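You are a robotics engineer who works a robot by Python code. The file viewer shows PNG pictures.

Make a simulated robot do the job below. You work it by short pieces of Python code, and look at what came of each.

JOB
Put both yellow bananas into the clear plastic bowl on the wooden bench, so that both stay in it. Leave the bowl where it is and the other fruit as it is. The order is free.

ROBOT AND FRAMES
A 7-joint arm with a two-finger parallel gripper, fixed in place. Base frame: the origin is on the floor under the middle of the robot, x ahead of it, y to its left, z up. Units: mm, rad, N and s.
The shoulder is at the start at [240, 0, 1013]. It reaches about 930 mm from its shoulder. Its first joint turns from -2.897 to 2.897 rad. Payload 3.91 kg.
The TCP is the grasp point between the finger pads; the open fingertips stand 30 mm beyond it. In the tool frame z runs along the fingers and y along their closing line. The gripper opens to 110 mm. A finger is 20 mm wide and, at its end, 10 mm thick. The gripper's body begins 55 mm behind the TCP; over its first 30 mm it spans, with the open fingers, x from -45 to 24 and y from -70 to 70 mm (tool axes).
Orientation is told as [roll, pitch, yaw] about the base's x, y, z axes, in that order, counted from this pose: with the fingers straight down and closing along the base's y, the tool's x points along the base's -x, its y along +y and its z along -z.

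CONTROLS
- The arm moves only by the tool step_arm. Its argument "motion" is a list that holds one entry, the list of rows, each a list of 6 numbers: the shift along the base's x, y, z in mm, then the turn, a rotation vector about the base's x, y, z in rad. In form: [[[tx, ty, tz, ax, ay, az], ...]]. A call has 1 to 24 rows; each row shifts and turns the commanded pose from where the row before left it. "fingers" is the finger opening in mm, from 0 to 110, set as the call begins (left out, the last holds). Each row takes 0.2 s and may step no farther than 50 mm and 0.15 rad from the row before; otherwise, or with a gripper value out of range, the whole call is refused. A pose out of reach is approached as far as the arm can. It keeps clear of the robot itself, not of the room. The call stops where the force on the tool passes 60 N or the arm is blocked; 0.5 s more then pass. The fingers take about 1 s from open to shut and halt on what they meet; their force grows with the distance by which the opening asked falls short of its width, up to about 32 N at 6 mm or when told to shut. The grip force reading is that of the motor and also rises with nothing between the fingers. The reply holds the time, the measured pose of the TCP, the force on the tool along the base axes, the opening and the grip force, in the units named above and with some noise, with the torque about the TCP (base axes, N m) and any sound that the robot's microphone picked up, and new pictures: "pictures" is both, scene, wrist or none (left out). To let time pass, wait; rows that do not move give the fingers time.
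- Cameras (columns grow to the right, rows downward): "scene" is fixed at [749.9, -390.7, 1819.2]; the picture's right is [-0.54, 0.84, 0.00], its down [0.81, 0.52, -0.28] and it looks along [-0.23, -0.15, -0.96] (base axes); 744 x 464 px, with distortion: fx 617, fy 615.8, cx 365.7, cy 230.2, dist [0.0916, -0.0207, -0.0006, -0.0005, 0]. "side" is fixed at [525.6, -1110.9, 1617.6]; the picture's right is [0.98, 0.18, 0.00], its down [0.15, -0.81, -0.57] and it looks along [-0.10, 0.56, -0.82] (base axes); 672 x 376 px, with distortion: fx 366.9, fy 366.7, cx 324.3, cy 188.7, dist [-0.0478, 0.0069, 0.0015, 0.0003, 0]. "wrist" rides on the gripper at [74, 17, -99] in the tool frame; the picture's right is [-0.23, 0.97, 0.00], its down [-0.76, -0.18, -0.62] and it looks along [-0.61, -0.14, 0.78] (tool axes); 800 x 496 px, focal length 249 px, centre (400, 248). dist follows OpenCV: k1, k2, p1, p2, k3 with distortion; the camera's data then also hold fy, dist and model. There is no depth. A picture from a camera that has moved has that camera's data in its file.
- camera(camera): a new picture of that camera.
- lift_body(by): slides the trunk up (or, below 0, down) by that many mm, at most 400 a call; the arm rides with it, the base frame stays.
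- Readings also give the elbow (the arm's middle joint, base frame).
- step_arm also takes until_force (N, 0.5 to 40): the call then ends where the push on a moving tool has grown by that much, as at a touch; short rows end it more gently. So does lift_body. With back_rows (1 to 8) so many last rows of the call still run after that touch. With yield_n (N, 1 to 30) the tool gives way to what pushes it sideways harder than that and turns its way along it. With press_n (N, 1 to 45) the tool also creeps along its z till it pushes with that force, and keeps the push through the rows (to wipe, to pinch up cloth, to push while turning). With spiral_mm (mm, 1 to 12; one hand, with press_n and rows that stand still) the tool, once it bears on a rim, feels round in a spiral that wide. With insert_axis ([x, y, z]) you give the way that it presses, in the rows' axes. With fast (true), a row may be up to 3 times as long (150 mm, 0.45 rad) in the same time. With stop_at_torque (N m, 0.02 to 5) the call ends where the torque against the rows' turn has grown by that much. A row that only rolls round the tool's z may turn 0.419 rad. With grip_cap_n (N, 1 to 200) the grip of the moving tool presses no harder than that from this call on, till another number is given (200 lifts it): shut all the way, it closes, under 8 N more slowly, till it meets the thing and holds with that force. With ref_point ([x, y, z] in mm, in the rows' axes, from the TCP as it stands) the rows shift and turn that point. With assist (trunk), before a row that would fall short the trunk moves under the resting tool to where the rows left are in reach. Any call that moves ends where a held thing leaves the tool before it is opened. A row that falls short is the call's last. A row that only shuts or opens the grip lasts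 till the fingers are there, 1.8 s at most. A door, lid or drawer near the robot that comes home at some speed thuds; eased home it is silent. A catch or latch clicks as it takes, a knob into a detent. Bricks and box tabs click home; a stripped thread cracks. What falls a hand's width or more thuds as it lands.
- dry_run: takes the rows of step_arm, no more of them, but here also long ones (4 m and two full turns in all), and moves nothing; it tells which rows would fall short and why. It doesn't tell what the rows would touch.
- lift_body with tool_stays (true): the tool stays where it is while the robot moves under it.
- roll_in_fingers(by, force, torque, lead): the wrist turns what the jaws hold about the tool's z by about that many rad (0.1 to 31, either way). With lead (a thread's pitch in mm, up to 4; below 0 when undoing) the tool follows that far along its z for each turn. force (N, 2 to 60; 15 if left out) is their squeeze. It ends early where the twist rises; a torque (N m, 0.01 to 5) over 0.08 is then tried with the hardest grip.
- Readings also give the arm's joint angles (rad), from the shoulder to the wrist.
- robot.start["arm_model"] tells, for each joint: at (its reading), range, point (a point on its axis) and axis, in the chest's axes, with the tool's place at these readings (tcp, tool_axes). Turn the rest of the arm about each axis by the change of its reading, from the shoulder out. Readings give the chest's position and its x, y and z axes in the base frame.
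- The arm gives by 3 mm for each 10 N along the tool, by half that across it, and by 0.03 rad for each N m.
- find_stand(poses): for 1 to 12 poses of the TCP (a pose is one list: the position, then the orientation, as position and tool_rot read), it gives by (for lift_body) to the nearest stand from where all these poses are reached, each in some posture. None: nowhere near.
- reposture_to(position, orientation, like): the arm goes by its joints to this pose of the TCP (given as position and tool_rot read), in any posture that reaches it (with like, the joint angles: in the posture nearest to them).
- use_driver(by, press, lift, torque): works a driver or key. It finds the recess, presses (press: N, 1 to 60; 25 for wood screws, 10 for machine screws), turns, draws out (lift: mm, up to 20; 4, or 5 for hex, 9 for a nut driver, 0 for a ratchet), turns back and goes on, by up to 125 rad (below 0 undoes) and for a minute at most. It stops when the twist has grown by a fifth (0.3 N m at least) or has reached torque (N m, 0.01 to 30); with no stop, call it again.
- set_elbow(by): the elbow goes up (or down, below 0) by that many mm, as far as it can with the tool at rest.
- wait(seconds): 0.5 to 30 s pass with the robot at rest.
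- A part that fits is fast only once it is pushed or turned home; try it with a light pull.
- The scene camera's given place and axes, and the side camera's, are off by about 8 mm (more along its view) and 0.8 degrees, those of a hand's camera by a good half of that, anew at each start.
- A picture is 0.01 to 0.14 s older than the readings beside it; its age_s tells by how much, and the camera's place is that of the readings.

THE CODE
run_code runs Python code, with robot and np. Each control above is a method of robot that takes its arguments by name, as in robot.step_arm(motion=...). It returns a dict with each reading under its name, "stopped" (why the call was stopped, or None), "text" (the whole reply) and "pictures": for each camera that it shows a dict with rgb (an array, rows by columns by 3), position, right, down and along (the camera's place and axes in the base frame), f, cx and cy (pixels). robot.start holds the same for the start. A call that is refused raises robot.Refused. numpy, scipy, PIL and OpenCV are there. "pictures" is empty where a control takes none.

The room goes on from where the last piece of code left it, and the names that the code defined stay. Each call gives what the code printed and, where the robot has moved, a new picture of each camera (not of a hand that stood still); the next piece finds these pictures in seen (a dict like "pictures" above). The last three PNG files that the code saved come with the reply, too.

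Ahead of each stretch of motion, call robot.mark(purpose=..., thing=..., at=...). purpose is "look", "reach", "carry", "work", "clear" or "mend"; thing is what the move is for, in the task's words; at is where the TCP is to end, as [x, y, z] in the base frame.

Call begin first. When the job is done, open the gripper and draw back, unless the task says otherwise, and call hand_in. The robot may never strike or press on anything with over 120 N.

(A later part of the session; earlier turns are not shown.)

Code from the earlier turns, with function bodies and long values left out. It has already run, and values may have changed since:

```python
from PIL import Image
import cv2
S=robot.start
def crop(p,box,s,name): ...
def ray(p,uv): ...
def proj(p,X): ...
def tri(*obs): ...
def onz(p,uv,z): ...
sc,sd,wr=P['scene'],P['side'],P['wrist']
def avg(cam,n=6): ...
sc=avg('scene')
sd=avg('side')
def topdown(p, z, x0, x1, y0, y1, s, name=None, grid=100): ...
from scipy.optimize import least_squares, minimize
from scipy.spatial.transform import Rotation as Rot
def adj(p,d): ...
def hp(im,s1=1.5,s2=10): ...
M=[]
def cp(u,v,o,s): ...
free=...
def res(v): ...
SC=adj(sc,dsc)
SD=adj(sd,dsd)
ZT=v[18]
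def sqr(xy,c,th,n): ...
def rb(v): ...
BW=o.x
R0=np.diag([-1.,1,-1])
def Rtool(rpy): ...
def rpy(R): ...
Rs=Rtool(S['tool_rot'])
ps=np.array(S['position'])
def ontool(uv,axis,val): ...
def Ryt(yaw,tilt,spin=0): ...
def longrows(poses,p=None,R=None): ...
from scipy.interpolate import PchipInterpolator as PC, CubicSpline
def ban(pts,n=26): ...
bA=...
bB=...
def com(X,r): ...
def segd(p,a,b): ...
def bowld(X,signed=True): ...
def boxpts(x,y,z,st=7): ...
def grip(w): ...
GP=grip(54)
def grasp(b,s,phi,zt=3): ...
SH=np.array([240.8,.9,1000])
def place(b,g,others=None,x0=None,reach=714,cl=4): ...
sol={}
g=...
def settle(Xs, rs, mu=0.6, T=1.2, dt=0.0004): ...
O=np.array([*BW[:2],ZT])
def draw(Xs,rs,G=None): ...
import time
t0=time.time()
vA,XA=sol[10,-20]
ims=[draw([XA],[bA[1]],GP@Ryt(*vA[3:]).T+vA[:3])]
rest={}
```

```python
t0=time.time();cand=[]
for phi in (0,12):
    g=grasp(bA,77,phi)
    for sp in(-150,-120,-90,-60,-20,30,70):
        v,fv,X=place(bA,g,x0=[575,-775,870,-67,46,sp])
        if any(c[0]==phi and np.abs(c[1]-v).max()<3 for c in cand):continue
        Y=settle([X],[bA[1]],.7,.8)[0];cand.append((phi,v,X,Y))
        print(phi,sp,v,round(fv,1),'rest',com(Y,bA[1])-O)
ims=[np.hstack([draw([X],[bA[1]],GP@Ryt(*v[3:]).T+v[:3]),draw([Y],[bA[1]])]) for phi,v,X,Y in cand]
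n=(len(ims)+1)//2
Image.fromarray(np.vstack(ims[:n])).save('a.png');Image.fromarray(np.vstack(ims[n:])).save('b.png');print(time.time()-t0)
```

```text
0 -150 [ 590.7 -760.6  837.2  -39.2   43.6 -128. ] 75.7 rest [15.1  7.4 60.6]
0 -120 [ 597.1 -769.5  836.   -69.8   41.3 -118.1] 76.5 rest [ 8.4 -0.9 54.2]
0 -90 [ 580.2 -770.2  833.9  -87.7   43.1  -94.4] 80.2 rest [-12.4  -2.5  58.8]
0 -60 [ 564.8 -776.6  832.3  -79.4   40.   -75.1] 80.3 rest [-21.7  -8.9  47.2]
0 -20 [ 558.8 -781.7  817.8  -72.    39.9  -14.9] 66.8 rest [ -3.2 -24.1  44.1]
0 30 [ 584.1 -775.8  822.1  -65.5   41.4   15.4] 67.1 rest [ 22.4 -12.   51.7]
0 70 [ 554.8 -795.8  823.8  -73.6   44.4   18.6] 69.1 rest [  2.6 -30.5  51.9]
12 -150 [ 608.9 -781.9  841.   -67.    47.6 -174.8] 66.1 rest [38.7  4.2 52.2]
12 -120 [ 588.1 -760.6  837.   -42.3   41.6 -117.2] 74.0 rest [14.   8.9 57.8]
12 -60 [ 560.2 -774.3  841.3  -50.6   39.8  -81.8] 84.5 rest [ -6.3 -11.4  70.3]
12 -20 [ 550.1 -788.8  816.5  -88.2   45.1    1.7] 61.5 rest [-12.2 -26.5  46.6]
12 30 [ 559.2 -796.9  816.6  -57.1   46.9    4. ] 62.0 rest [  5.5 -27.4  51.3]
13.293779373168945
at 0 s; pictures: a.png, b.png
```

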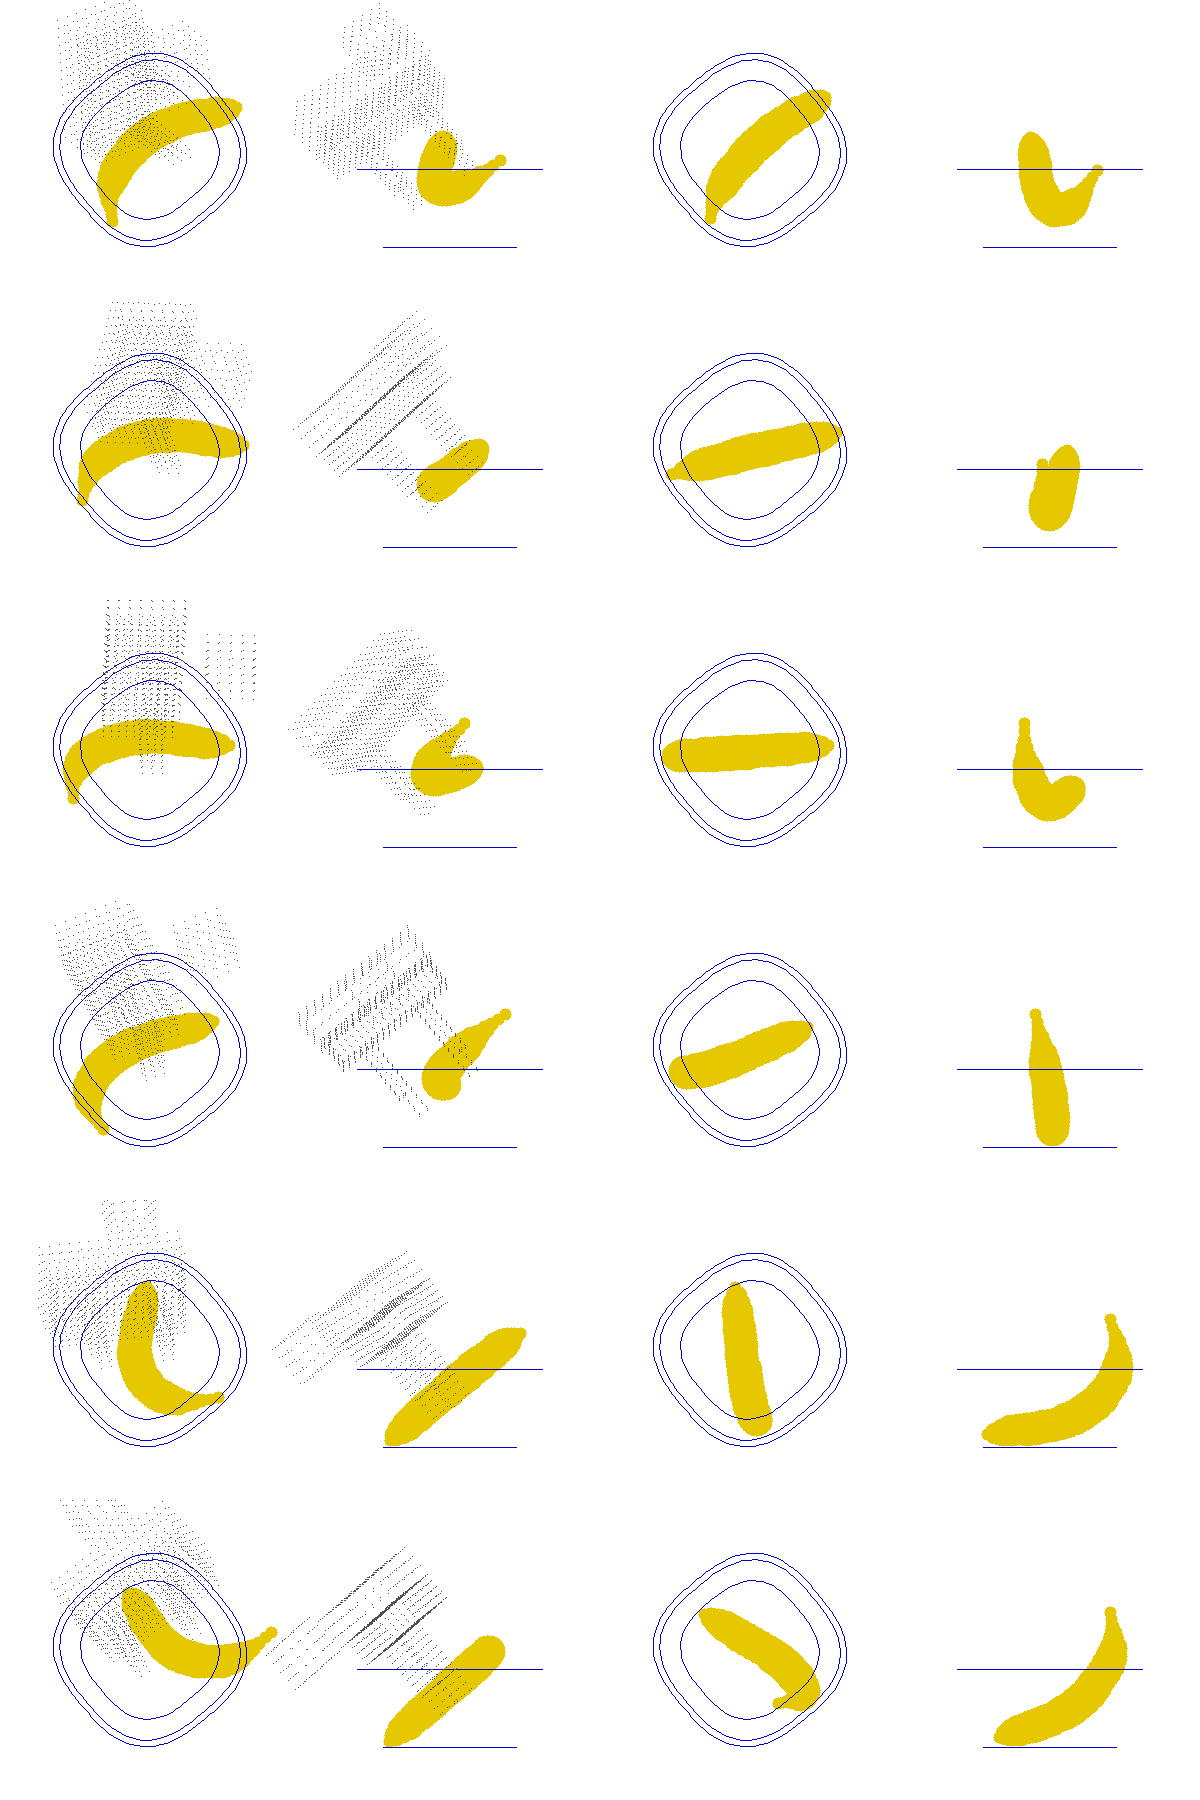

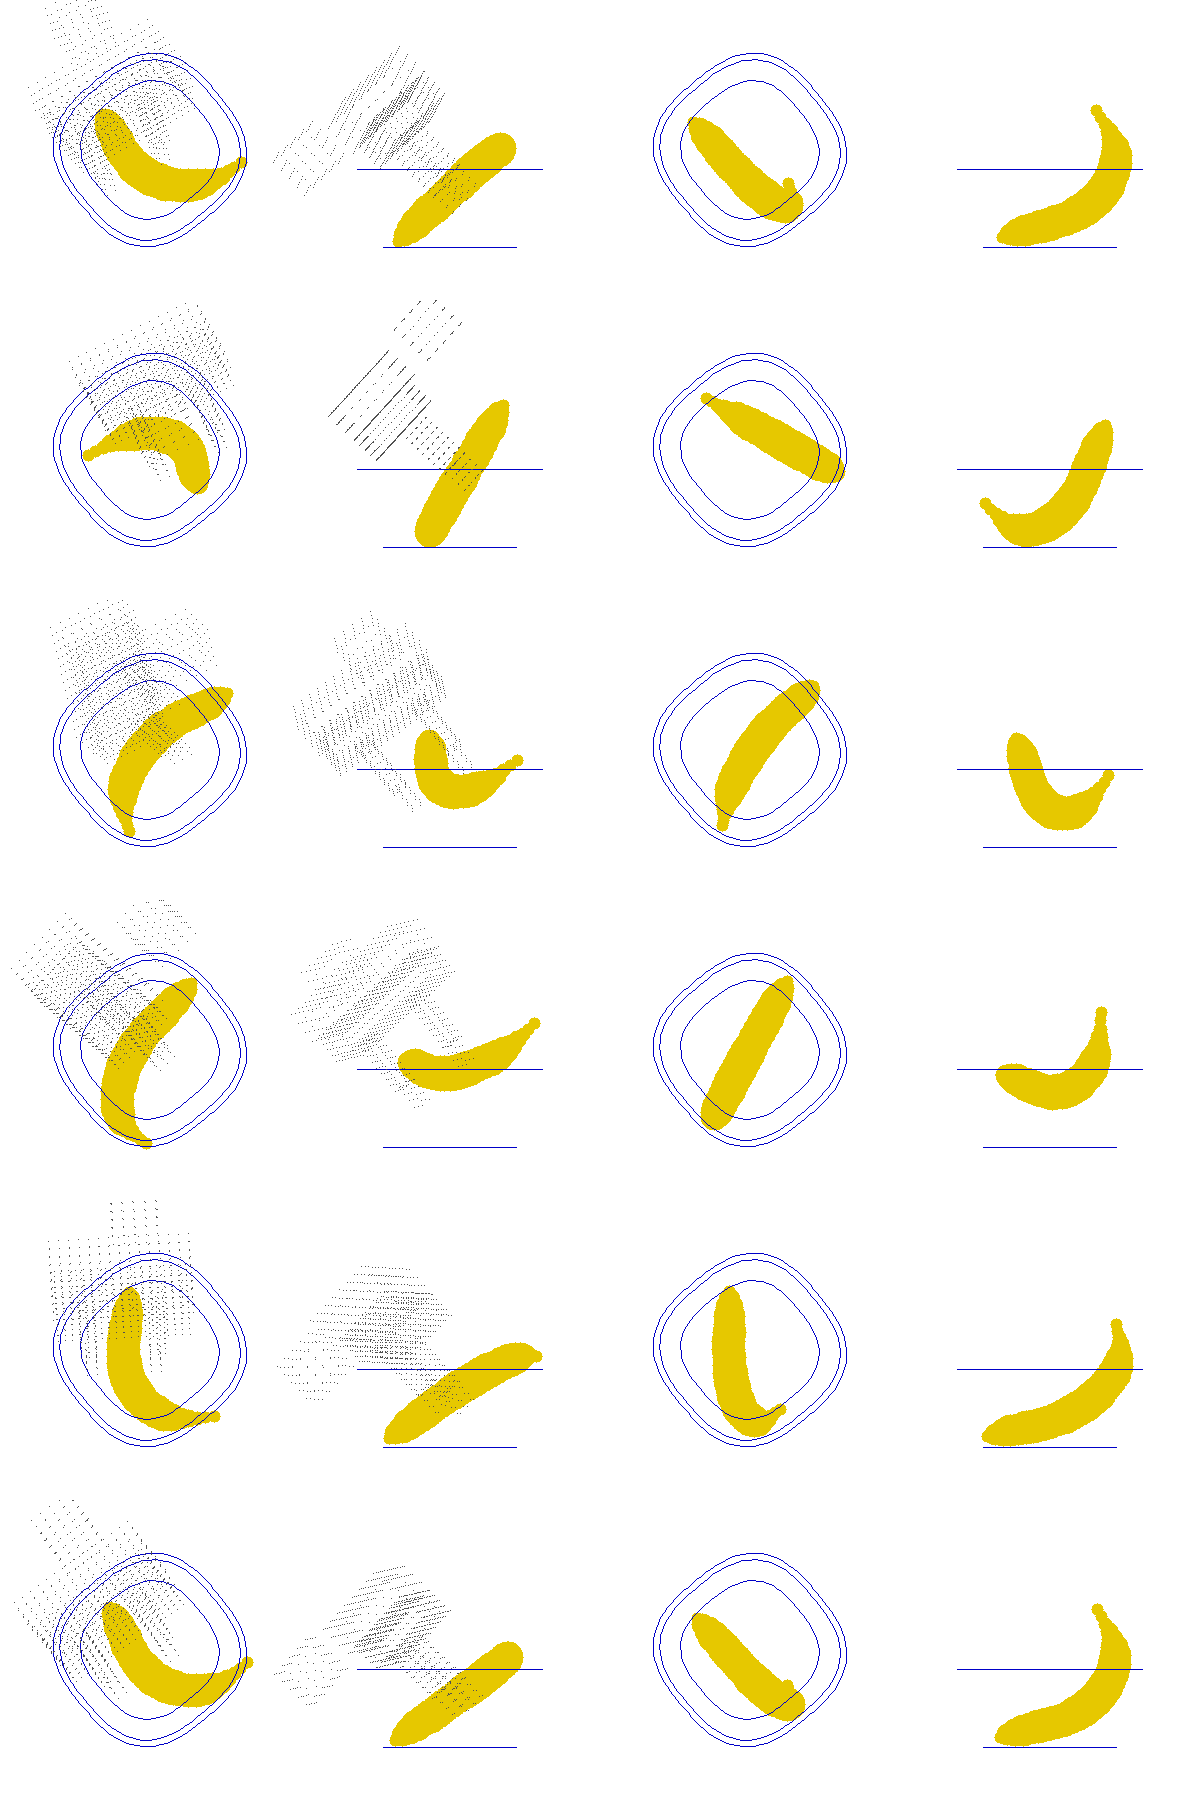

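```python
from scipy.spatial.transform import Slerp, RotationSpline
cur=[np.array([101.3,-394.6,1056.]),R0.copy()]
def path(way,vmax=46,wmax=.135,start=None,nmin=3):
    p,R=start or cur
    Pp=np.array([p]+[w[0] for w in way],float);Rr=Rot.from_matrix([R]+[w[1] for w in way])
    d=np.maximum(np.linalg.norm(np.diff(Pp,axis=0),axis=1)/vmax,(Rr[1:]*Rr[:-1].inv()).magnitude()/wmax);s=np.r_[0,np.cumsum(d)]
    fp=PC(s,Pp);rv=(Rr*Rr[0].inv()).as_rotvec();fv=PC(s,rv);fr=lambda t:Rot.from_rotvec(fv(t))*Rr[0]
    t=np.linspace(0,s[-1],600);Q=fr(t);c=np.r_[0,np.cumsum(np.maximum(np.linalg.norm(np.diff(fp(t),axis=0),axis=1)/vmax,(Q[1:]*Q[:-1].inv()).magnitude()/wmax))]
    n=nmin
    while True:
        k=np.arange(n);w=np.minimum(1,np.minimum(k+1,n-k)*.37)
        if w.sum()>=c[-1]:break
        n+=1
    tt=np.interp(np.cumsum(w)/w.sum()*c[-1],c,t)
    return list(zip(fp(tt),fr(tt).as_matrix()))
log=[]
def go(poses,**kw):
    r=robot.step_arm(motion=longrows(poses,*cur),**kw);print(r['text'])
    if r['stopped']:cur[:]=[np.array(r['position']),Rtool(r['tool_rot'])]
    else:cur[:]=[np.array(poses[-1][0],float),poses[-1][1]]
    log.append(r);return r
gA=grasp(bA,80,8);print(gA)
pre=gA[0]-85*gA[1][:,2]
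pp=path([([380,-385,1010],Ryt(20,3)),(pre,gA[1])]);print(len(pp))
d=robot.dry_run(motion=longrows(pp,*cur));print(d['text'])
if 'every row' in d['text']:
    robot.mark(purpose='reach',thing='first yellow banana',at=[float(x) for x in gA[0]])
    r=go(pp,fingers=48)
```

```text
(array([ 648.5, -429.2,  785.2]), array([[-0.6, -0.8,  0.1],
       [-0.7,  0.7,  0.1],
       [-0.1,  0. , -1. ]]), np.float64(49.011858483191034))
15
every row is in reach
t: 3.5
position: [639.8, -439.9, 870.0]
tool_rot: [-0.002, -0.141, 0.853]
wrist_force: [0.7, -0.1, -0.2]
torque: [-0.02, 0.02, 0.0]
grip_width: 48.1
grasp_force: 0.1
joint angles: [0.187, 1.733, 1.611, 1.379, 1.497, 1.667, 0.73]
elbow: [584.8, -102.8, 1065.1]
joints allow a turn about the tool's z of: [2.269, -3.665]
trunk travel left (down, up): [-528.0, 155.0]
chest position: [140.7, 0.8, 1012.3]
chest axes: [[1.0, 0.0, 0.0002], [0.0, 1.0, 0.0001], [-0.0002, -0.0001, 1.0]]
at 4 s; pictures: scene, wrist, side
```

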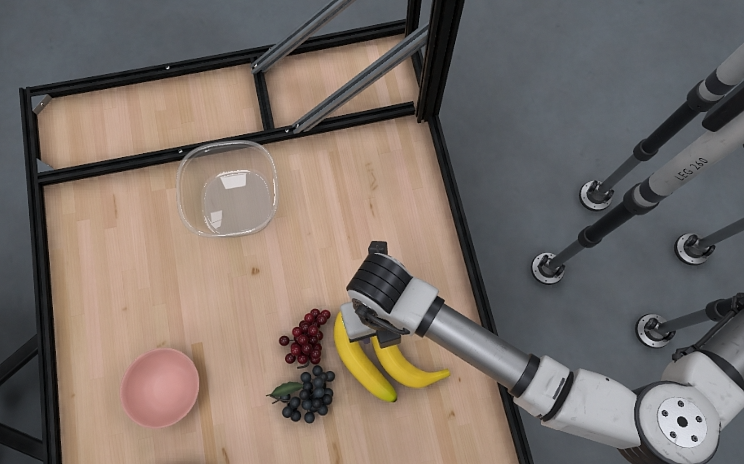

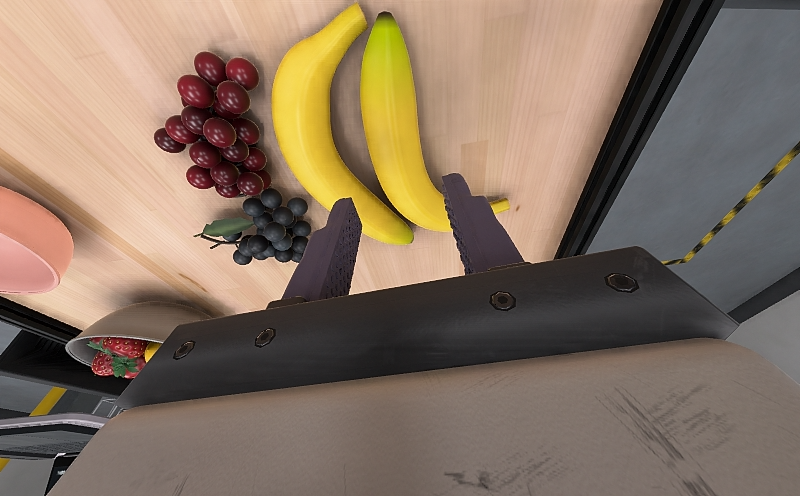

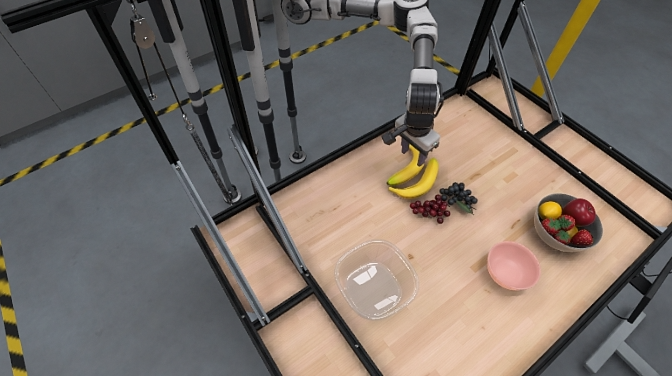

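```python
w1=avg('wrist',3);sd1=avg('side',4);sc1=avg('scene',3);r1=log[-1]
crop(w1,(250,130,560,320),5,'a.png')
crop(sd1,(375,90,475,210),10,'b.png')
topdown(w1,ZT+17,540,860,-600,-280,4,'c.png',20)
p1=np.array(r1['position']);R1=Rtool(r1['tool_rot'])
for y in(-34,-24,24,34):
  for x in(-10,10):
    X=p1+R1@[x,y,30];print(x,y,(proj(w1,X)[0]-[250,130]+.5)*5,(proj(SD,X)[0]-[375,90]+.5)*10)
```

```text
-10 -34 [500.5 525.2] [498.2 732.1]
10 -34 [440.9 388.4] [446.5 774.2]
-10 -24 [576.3 510.6] [471.  709.8]
10 -24 [522.4 371.2] [419.4 751.6]
-10 24 [959.5 436.4] [343.9 605.3]
10 24 [937.  283.6] [292.7 645.8]
-10 34 [1043.7  420.1] [318.  584.1]
10 34 [1028.5  264.3] [266.9 624.3]
at 4 s; pictures: a.png, b.png, c.png
```

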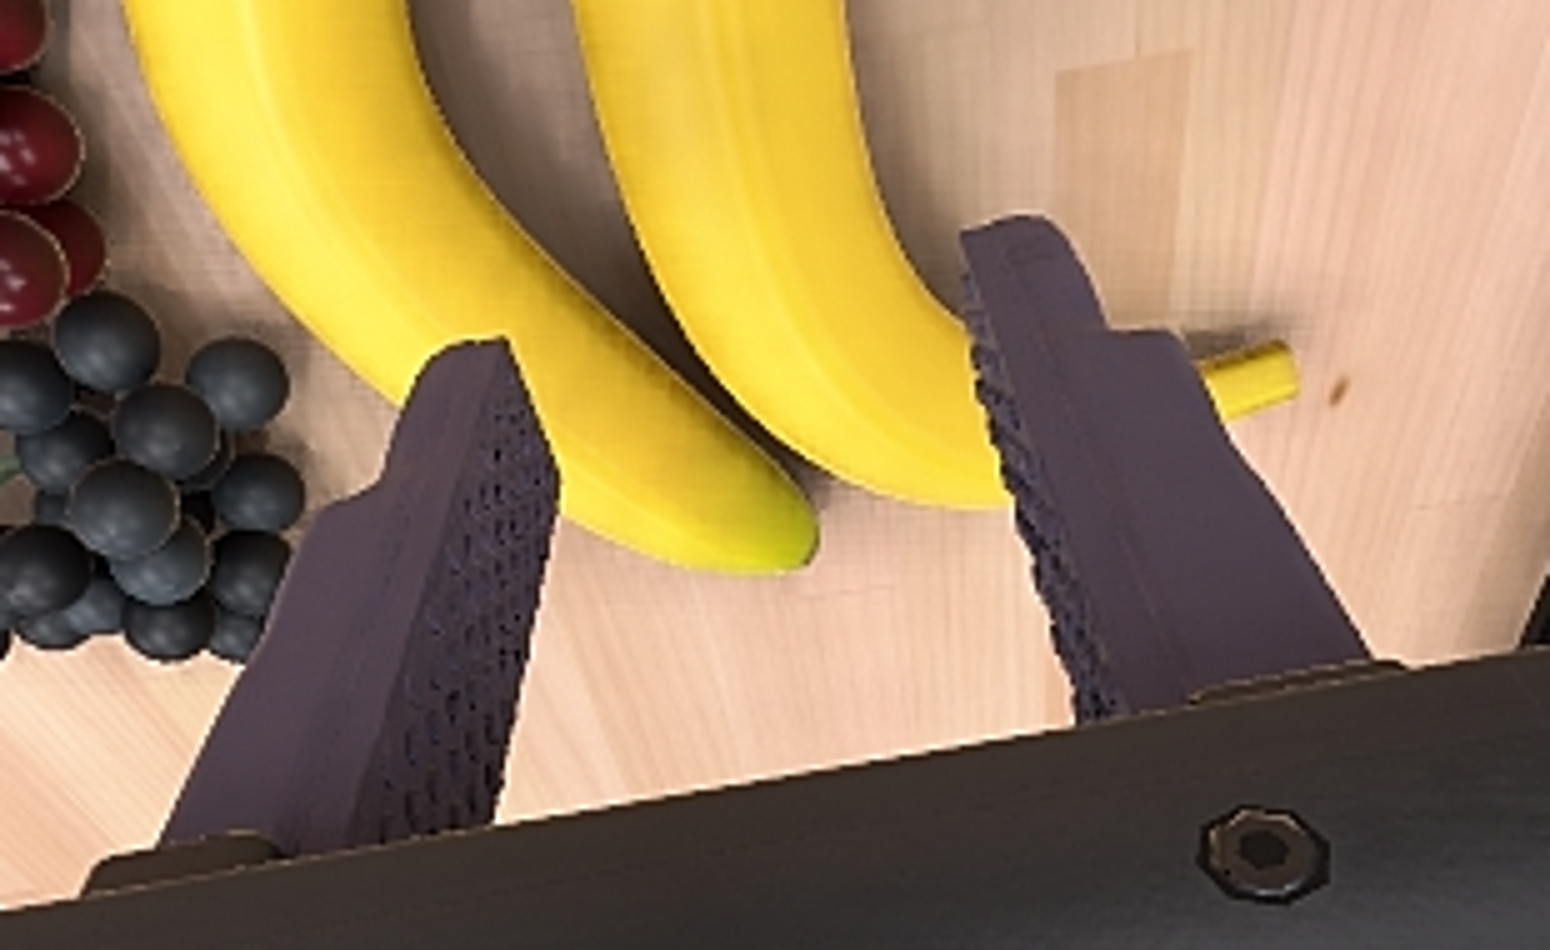

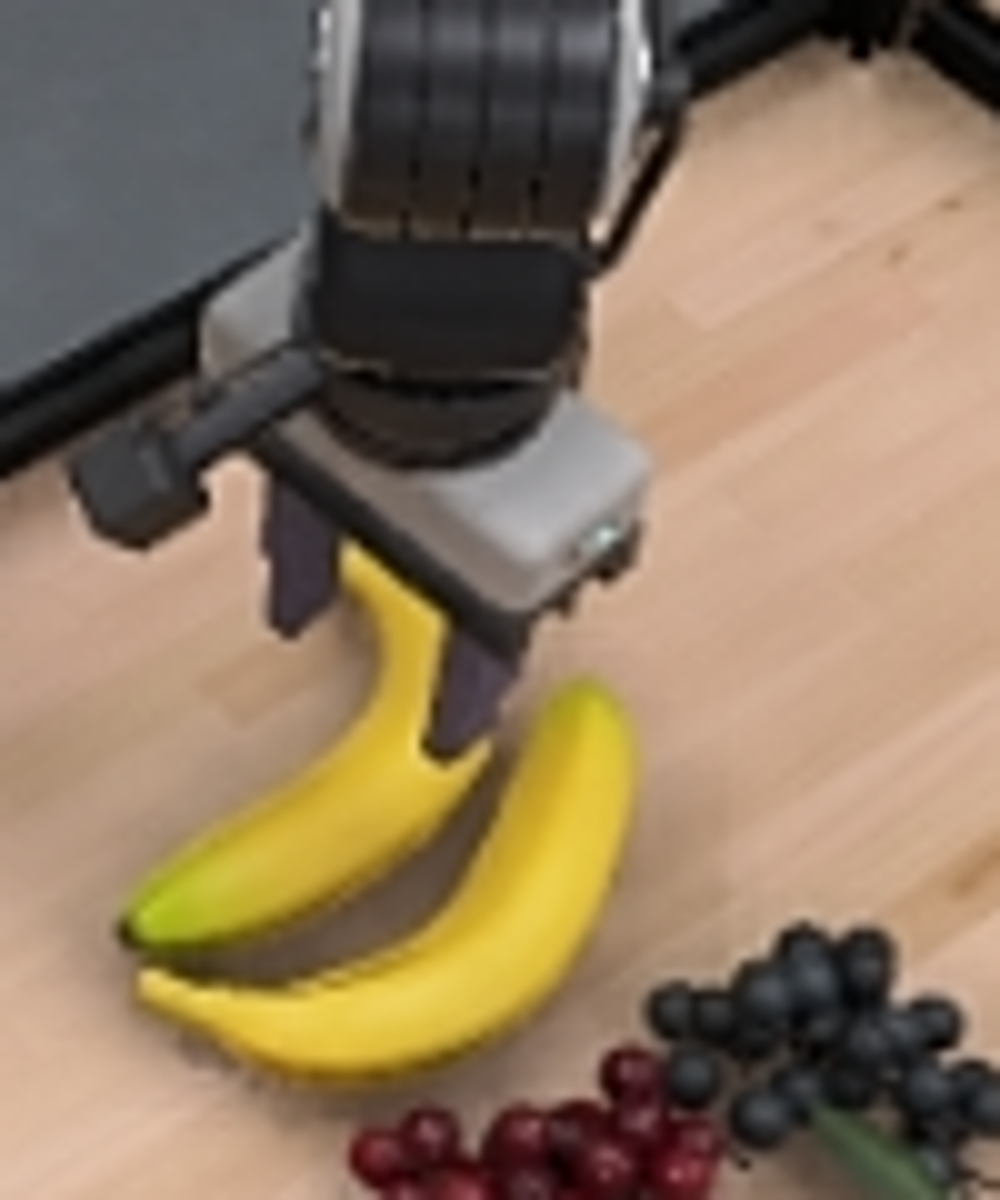

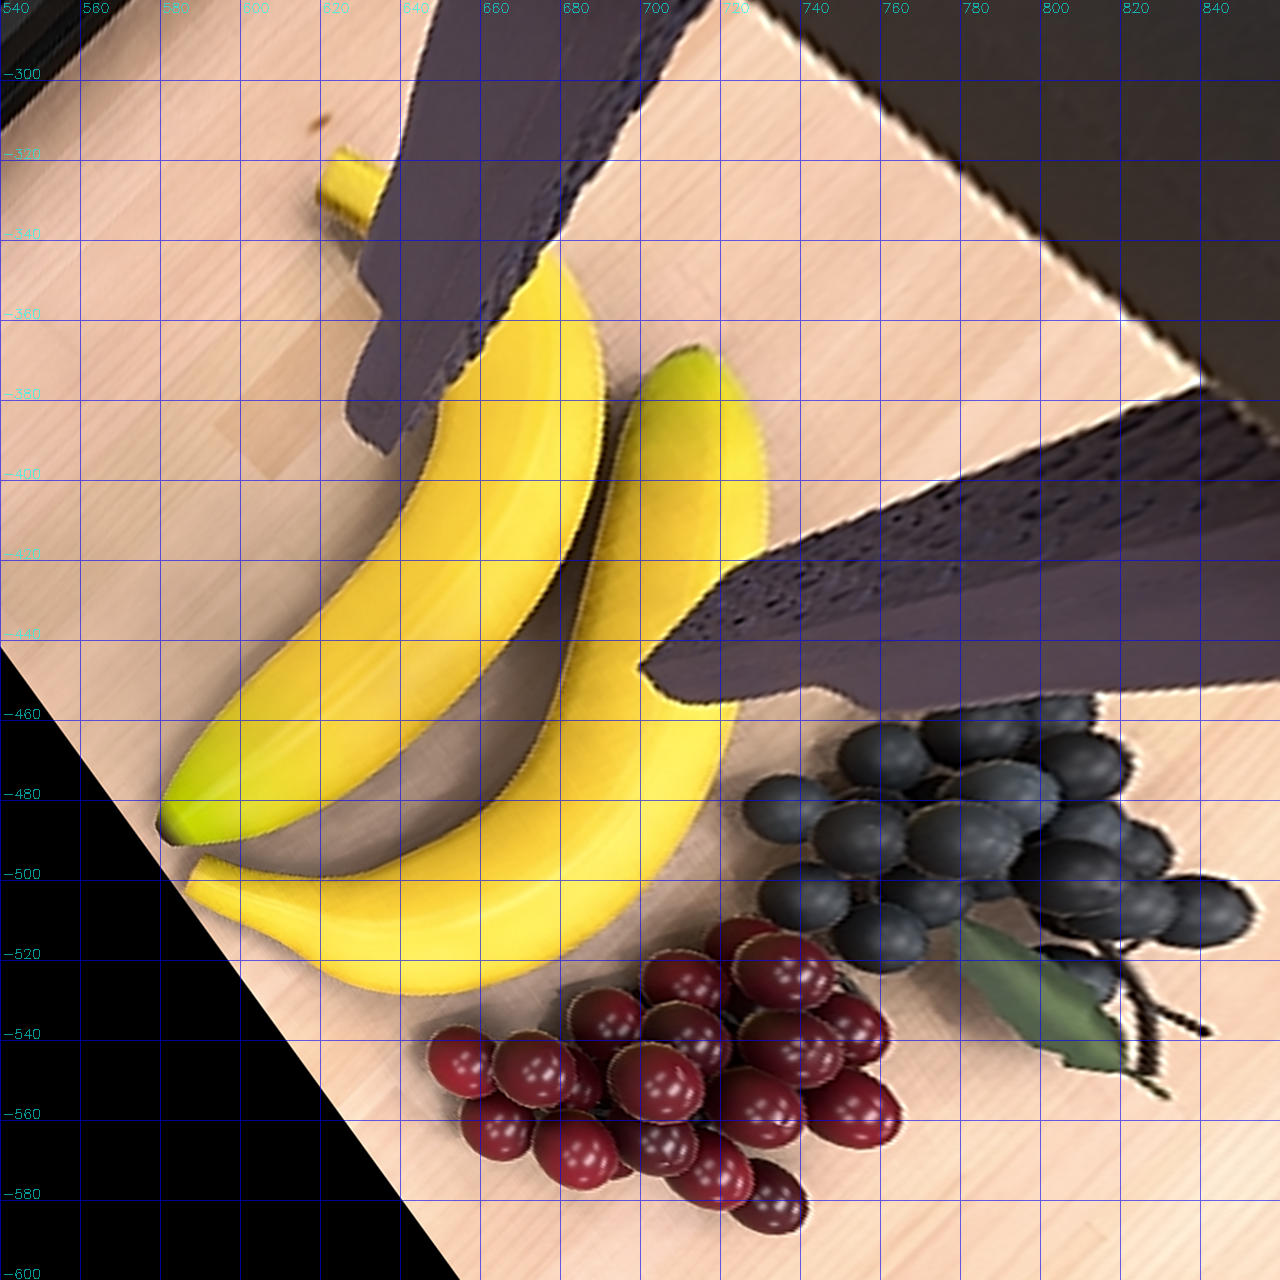

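```python
def wadj(p,R,d):return adj(p,np.r_[R@d[:3],R@d[3:6]])
cw=lambda u,v:cp(u,v,(250,130),5);cs=lambda u,v:cp(u,v,(250,270),6);cd=lambda u,v:cp(u,v,(370,125),10)
ZT0=ZT
tw=lambda u,v:proj(w1,[540+u/4,-280-v/4,ZT0+17])[0]
M=[m for m in M if m[2]!=(462,-520)]
F=[(dict(a=m[0],b=m[1]),True) for m in M]+[(dict(a=a,b=b),False) for a,b in free[:2]]
F+=[(dict(a=free[2][0],b=free[2][1],w1=tw(768,1197)),False),(dict(a=cs(765,153),b=cd(177,580),w1=tw(168,832)),False),
(dict(a=cs(1258,657),b=cd(350,150),w1=cw(1339,392)),True),(dict(a=cs(992,428),w1=cw(1057,72)),True),(dict(a=cs(1062,410),w1=cw(1192,48)),True),
(dict(a=cs(1194,613),b=cd(352,180),w1=cw(1290,365)),False),(dict(a=cs(455,267),b=cd(428,805),w1=tw(462,1061)),False),(dict(a=cs(390,260),b=cd(456,860),w1=tw(497,1126)),False),
(dict(a=cs(480,636),b=cd(724,660),w1=cw(238,384)),False),(dict(a=cs(405,602),b=cd(742,727),w1=cw(107,343)),False),(dict(a=cs(720,158),b=cd(192,635),w1=tw(194,875)),False)]
WV={'w0':(wr,Rs),'w1':(w1,R1)}
EX=[]
def cams(v):
    C=dict(a=adj(sc,v[:6]),b=adj(sd,v[6:12]))
    for k,(p,R) in WV.items():C[k]=wadj(p,R,v[12:18])
    return C
def res2(v):
    C=cams(v);a,b,w,W=C['a'],C['b'],C['w0'],C['w1'];zt,fa,fb,tz,gp,hw=v[18:24]
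    def pr(d,al,s):l=d@al;return np.r_[(d-l*al)/s,l/(2*s)]
    r=[pr(v[:3],sc['along'],6),v[3:6]/.011,pr(v[6:9],sd['along'],6),v[9:12]/.011,pr(v[12:15],np.array([-.61,-.14,.78]),3.5),v[15:18]/.007,[(tz-30)/1.5,gp/.7,(hw-10)/1]]
    r+=[(proj(a,[101.5,-454,1026])[0]-cp(276,34,(500,0),4))/2,(proj(b,[101.5,-459,1026])[0]-cp(732,437,(60,0),5))/1]
    r+=[(proj(b,p1+R1@[hw,-31,tz])[0]-cp(440,762,(375,90),10))/.6,(proj(b,p1+R1@[hw,24,tz])[0]-cp(292,640,(375,90),10))/.6]
    r+=[(proj(a,[fa,-fb,12])[0]-cp(193,1071,(500,0),4))/1.5,(proj(a,[fa,fb,12])[0]-cp(615,1320,(500,0),4))/1.5,(proj(b,[fa,fb,12])[0]-cp(1188,787,(60,0),5))/1.5,
        (proj(w,[fa,-fb,12])[0]-[460,66])/1.5,(proj(w,[fa,fb,12])[0]-[556,37])/1.5]
    for x,y,u in[(1,-1,(505,337)),(-1,-1,(560,473)),(1,1,(961,233))]:r+=[(proj(W,p1+R1@[x*hw,y*(24+gp),tz])[0]-cw(*u))/1]
    for x,y,u in[(1,1,(1005,325)),(-1,1,(1005,392)),(1,-1,(600,420)),(-1,-1,(628,465))]:r+=[(proj(w,ps+Rs@[x*hw,y*(55+gp),tz])[0]-cp(*u,(0,0),2))/1]
    i=24
    for ob,fl in F:
        if fl:X=[v[i],v[i+1],zt];i+=2
        else:X=v[i:i+3];i+=3
        for k,u in ob.items():r+=[(proj(C[k],X)[0]-u)/(1. if k[0]=='w' else .45)]
    return np.concatenate(r)
def bundle():
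    C=cams(np.zeros(18))
    v0=np.concatenate([np.zeros(18),[750,127,167,30,0,10]]+[tri(*[(C[k],u) for k,u in ob.items()])[0][:2 if fl else 3] for ob,fl in F])
    o=least_squares(res2,v0,loss='soft_l1',x_scale='jac');v=o.x
    sig=np.sqrt(np.diag(np.linalg.inv(o.jac.T@o.jac)))
    print(v[:3],np.degrees(v[3:6]),v[6:9],np.degrees(v[9:12]),v[12:15],np.degrees(v[15:18]),v[18:24],sig[18:24],sig[-3:],v[24:]);print(o.fun);return v
V=bundle();C=cams(V)
SCold=SC
topdown(C['a'],V[18]+17,540,860,-600,-280,4,'a.png',20);topdown(C['w1'],V[18]+17,540,860,-600,-280,4,'b.png',20)
```

```text
[ 0.4  3.2 16.1] [-0.4 -0.4  0.6] [-3.4 -3.6  8.7] [-0.1  0.2 -0.2] [-8.9 -1.9  4.1] [-0.5  0.3  0.3] [748.9 125.  167.5  30.    0.5   9.1] [2.6 4.9 2.4 1.4 0.6 0.3] [1.  1.1 3.2] [ 667.8 -691.4  687.2 -271.3  415.  -598.9  453.3 -582.5  843.1 -852.1
  514.  -595.1  836.2 -699.2  820.4 -396.5  558.2 -935.7  770.5  416.9
 -794.3  771.1  739.7 -575.4  759.8  587.5 -482.1  767.3  629.9 -289.1
  616.5 -385.9  600.9 -371.1  629.9 -310.7  757.   663.2 -540.9  759.1
  671.9 -557.6  759.4  745.5 -476.3  759.3  749.5 -499.1  759.8  594.6
 -493.1  757.2]
[-0.6  0.1  0.1 -1.3 -0.7 -0.6  0.9 -0.7  0.2  0.2 -0.7 -0.1  0.4 -0.3
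 -1.  -0.2 -0.8  1.3 -1.2  0.9  0.7 -0.   0.7 -0.9  1.5 -1.7  0.1 -0.2
 -0.9  0.  -0.3  0.2 -0.3  0.2 -0.4  0.2 -0.  -0.5 -0.3 -0.9 -0.2  0.
 -1.1 -0.5 -1.2 -0.2 -2.7  0.2  0.7  1.   0.2 -0.4  1.5 -0.4  1.5  2.6
  0.1 -0.1  0.1  0.1  0.1 -0.   0.1  0.1  0.1  0.2 -0.2  0.3 -0.   0.1
 -0.2 -0.   0.  -0.   0.1 -0.   0.1  0.   0.   0.1  0.3 -0.3  0.7  0.1
 -0.   0.3 -0.7  0.4 -0.3  0.2 -0.4 -0.2 -0.1  0.1 -0.1 -0.1 -0.2  0.
  0.6 -0.6  0.1 -0.5  0.2  0.1  0.1 -0.1 -0.1 -0.1 -0.2 -0.   0.3 -0.2
  0.2 -0.1 -0.5 -0.3  0.6  0.5  0.2 -0.1 -0.2  0.1  0.4 -0.3  0.   0.4
 -0.3  0.4 -0.2 -0.3 -0.1  0.1  0.1  0.2  0.   0.   0.1  0.  -0.  -0.
 -0.1 -0.2  0.4 -0.1  0.2 -0.1 -0.1  0.2 -0.3 -0.2 -0.2 -0.1  0.2  0.4
  0.5 -0.2 -0.1 -0.4]
at 4 s; pictures: a.png, b.png
```

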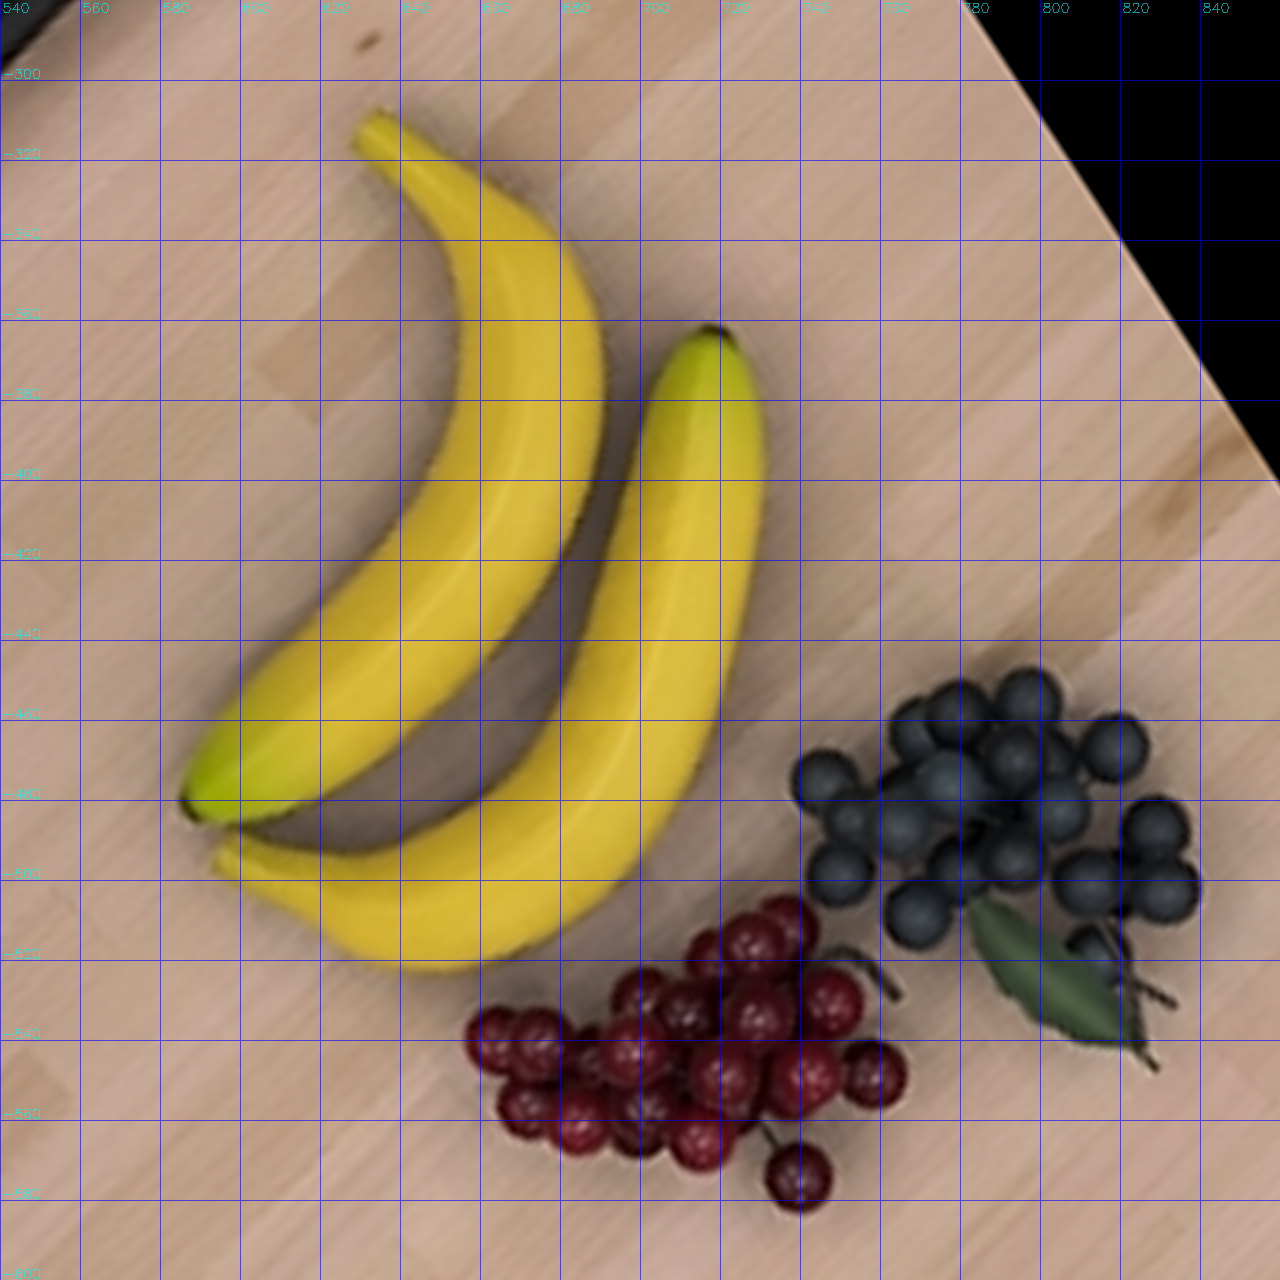

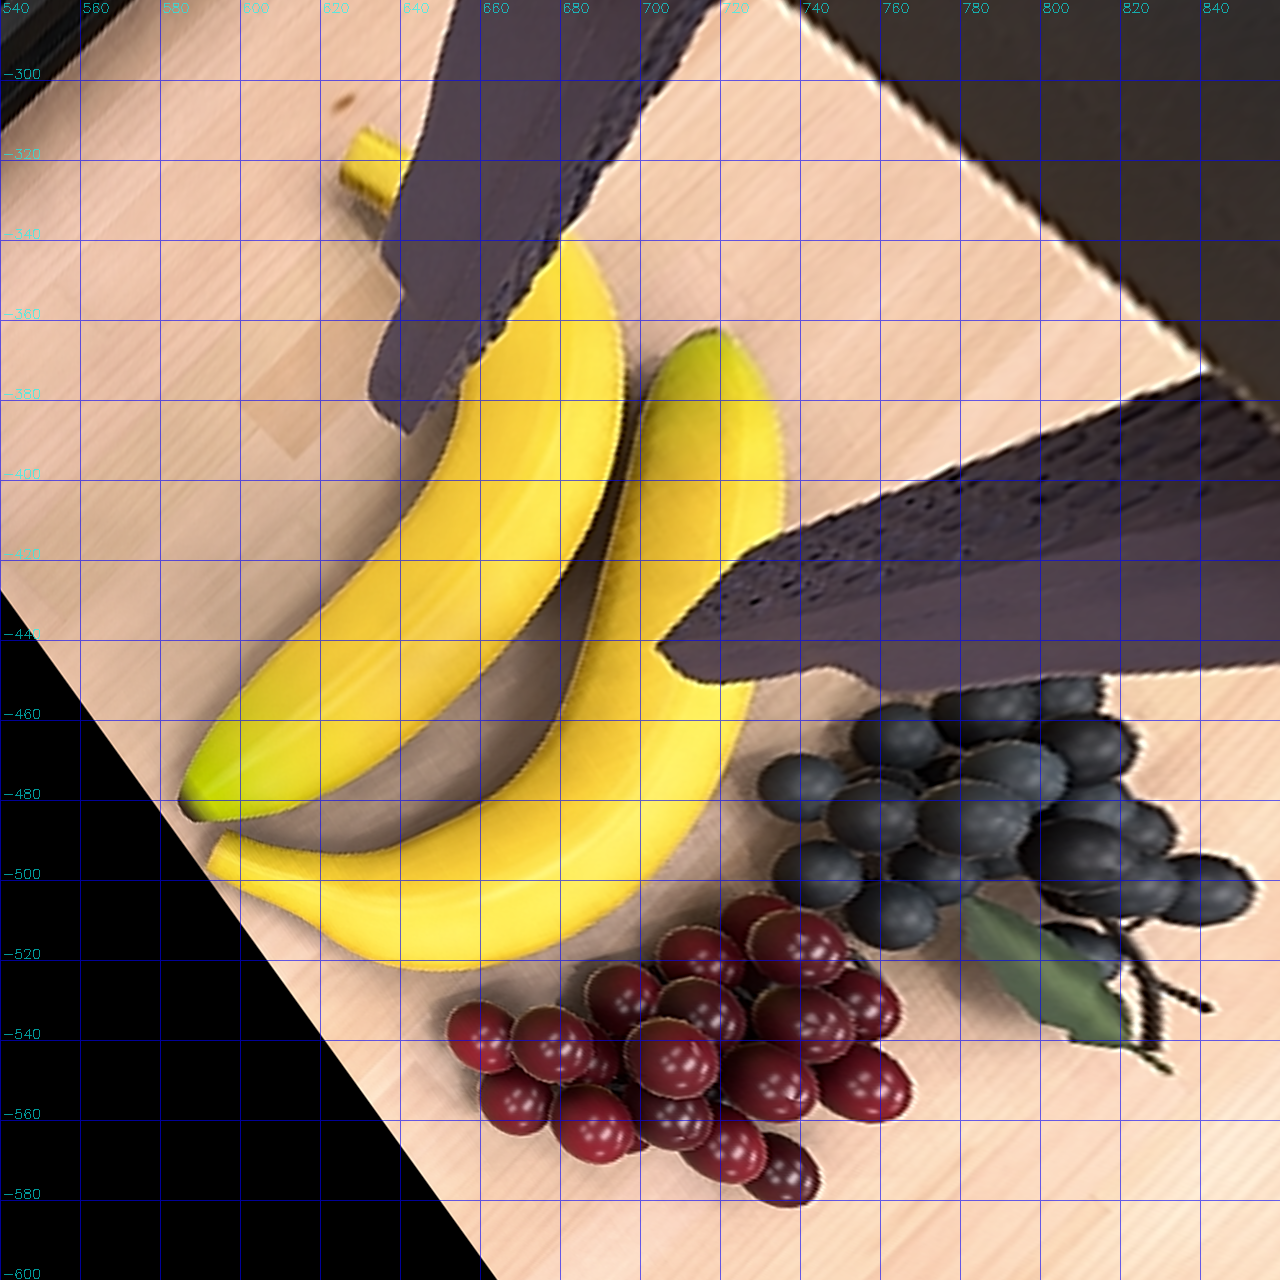

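```python
SC,SD=C['a'],C['b'];ZT=749.5
o=least_squares(rb,BW);BW=o.x;O=np.array([*BW[:2],ZT]);print('bowl',BW)
bA[0][:,2]=ZT+17.5;bB[0][:,2]=ZT+17.5;bA[0][:,0]+=.7;bB[0][:,0]+=1.2;bB[0][:,1]+=.3
gA=grasp(bA,74,8,3.5);print(gA)
r=go(path([(gA[0]-45*gA[1][:,2],gA[1]),gA[:2]],vmax=18))
if not r['stopped'] and np.linalg.norm(r['wrist_force'])<4:
    r=go([tuple(cur)],fingers=0,grip_cap_n=20)
```

```text
bowl [ 579.7 -794.9    0.7    2.8   88.   831.    59.5]
(array([ 645. , -433.6,  784.1]), array([[-0.7, -0.7,  0.1],
       [-0.7,  0.7,  0.1],
       [-0.1,  0. , -1. ]]), np.float64(46.28887026959579))
t: 5.3
position: [645.0, -433.9, 783.3]
tool_rot: [0.0, -0.142, 0.812]
wrist_force: [-0.3, -0.3, 0.5]
torque: [0.0, 0.01, 0.02]
grip_width: 48.1
grasp_force: 0.1
joint angles: [0.175, 1.627, 1.705, 1.401, 1.592, 1.55, 0.756]
elbow: [585.9, -96.9, 1027.8]
joints allow a turn about the tool's z of: [2.094, -3.665]
trunk travel left (down, up): [-528.0, 155.0]
chest position: [139.4, -0.7, 1013.1]
chest axes: [[1.0, 0.0, 0.0], [0.0, 1.0, 0.0001], [0.0, -0.0001, 1.0]]
t: 6.5
position: [645.0, -433.9, 783.3]
tool_rot: [-0.002, -0.142, 0.812]
wrist_force: [0.3, 0.0, -0.8]
mean force: [-0.09, -0.13, 0.21]
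torque: [0.0, 0.0, 0.0]
grip_width: 37.5
grasp_force: 18.9
joint angles: [0.175, 1.627, 1.705, 1.401, 1.59, 1.55, 0.756]
elbow: [588.7, -96.3, 1025.5]
joints allow a turn about the tool's z of: [2.094, -3.665]
trunk travel left (down, up): [-528.0, 155.0]
chest position: [139.4, -0.6, 1013.1]
chest axes: [[1.0, 0.0, 0.0], [0.0, 1.0, 0.0], [0.0, 0.0, 1.0]]
at 6 s; pictures: scene, wrist, side
```

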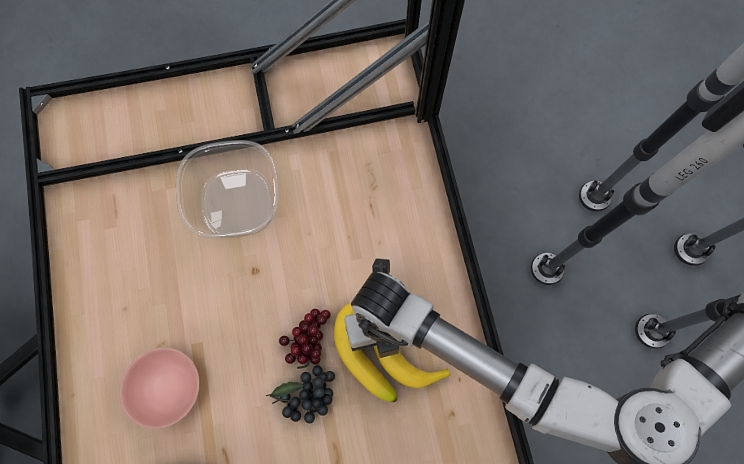

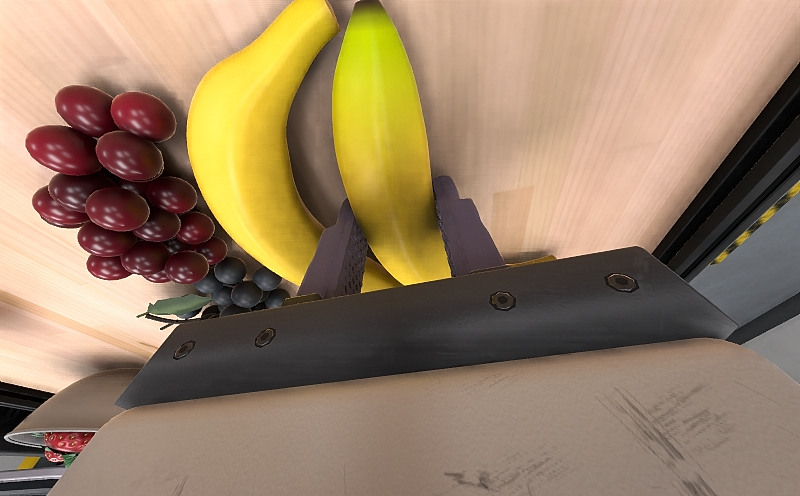

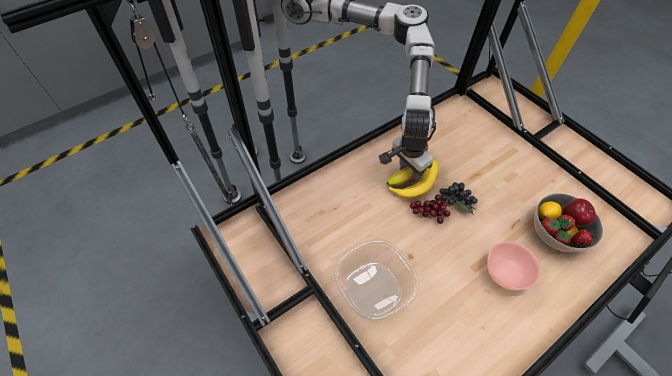

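```python
w2=avg('wrist',2);r2=log[-1];gA=(np.array(r2['position']),Rtool(r2['tool_rot']))
LA=(bA[0]-gA[0])@gA[1]
def place2(L,r,x0,others=None,reach=712,cl=4,tgt=None,wt=.05):
    def f(v):
        p,R=v[:3],Ryt(*v[3:6]);X=L@R.T+p;G=GP@R.T+p
        pen=[np.minimum(bowld(X)-r-cl*np.clip((X[:,2]-ZT-r-3)/10,0,1),0),np.minimum(bowld(G,False)-8,0),[min(reach-np.linalg.norm(p-205*R[:,2]-SH),0)]]
        if others is not None:
            Y,ro=others;pen+=[np.minimum(np.linalg.norm(X[:,None]-Y,axis=2)-r[:,None]-ro,0).ravel(),np.minimum(np.linalg.norm(G[:900,None]-Y,axis=2)-ro-2,0).ravel()]
        e=0 if tgt is None else wt*np.sum((v[[3,5]]-tgt)**2)
        return com(X,r)[2]-ZT+sum(np.sum(np.square(q)) for q in pen)+e
    o=minimize(f,x0,method='BFGS',options=dict(maxiter=150));v=o.x;return v,o.fun,L@Ryt(*v[3:]).T+v[:3]
gB=grasp(bB,80,5);LB=(bB[0]-gB[0])@gB[1];ims=[];opts=[]
for tg in[(-80,0),(-70,0),(-62,0),(-62,10),(-55,5)]:
    v,fv,X=place2(LA,bA[1],[560,-795,830,tg[0],45,tg[1]],tgt=tg,wt=.2)
    Y=settle([X],[bA[1]],.8,.8)[0];opts.append((v,X))
    best=min([place2(LB,bB[1],[600,-775,850,y,45,s],(Y,bA[1])) for y,s in[(-50,0),(-75,0)]],key=lambda a:a[1])
    Z=settle([Y,best[2]],[bA[1],bB[1]],.8,.8)
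    print(v,round(fv),com(Y,bA[1])-O,'B',best[0],round(best[1]),com(Z[1],bB[1])-O)
    ims.append(np.hstack([draw([X],[bA[1]],GP@Ryt(*v[3:]).T+v[:3]),draw([Y,best[2]],[bA[1],bB[1]])[:,:300],draw(Z,[bA[1],bB[1]])]))
Image.fromarray(np.vstack(ims)).save('a.png')
```

```text
[ 559.8 -786.4  815.4  -79.8   43.8    0.6] 65 [ -2.  -26.1  47.4] B [ 595.5 -776.4  822.6  -80.7   46.9   -0.7] 73 [ 1.6 -9.6 69.5]
[ 563.2 -788.7  815.4  -70.2   43.7    0.5] 65 [  3.8 -25.4  49.5] B [ 593.7 -776.2  822.3  -81.6   46.8    2.6] 73 [ -2.2 -11.2  67.8]
[ 578.9 -781.9  815.7  -62.3   43.8    0.1] 65 [ 14.4 -18.9  51.2] B [ 595.9 -773.4  824.6  -73.7   48.9   -3.8] 75 [ 5.1 -9.7 69.1]
[ 555.3 -802.   816.9  -63.4   47.9    8.9] 67 [ -1.6 -34.   53.2] B [ 589.7 -775.4  822.9  -77.    47.7    2.5] 74 [ -4.6 -12.4  69.5]
[ 553.5 -798.7  817.4  -57.1   47.5    4.2] 69 [  3.2 -30.   51.9] B [ 583.4 -779.3  822.1  -81.6   45.9   -3.2] 71 [-10.7 -14.1  65.5]
at 6 s; pictures: a.png
```

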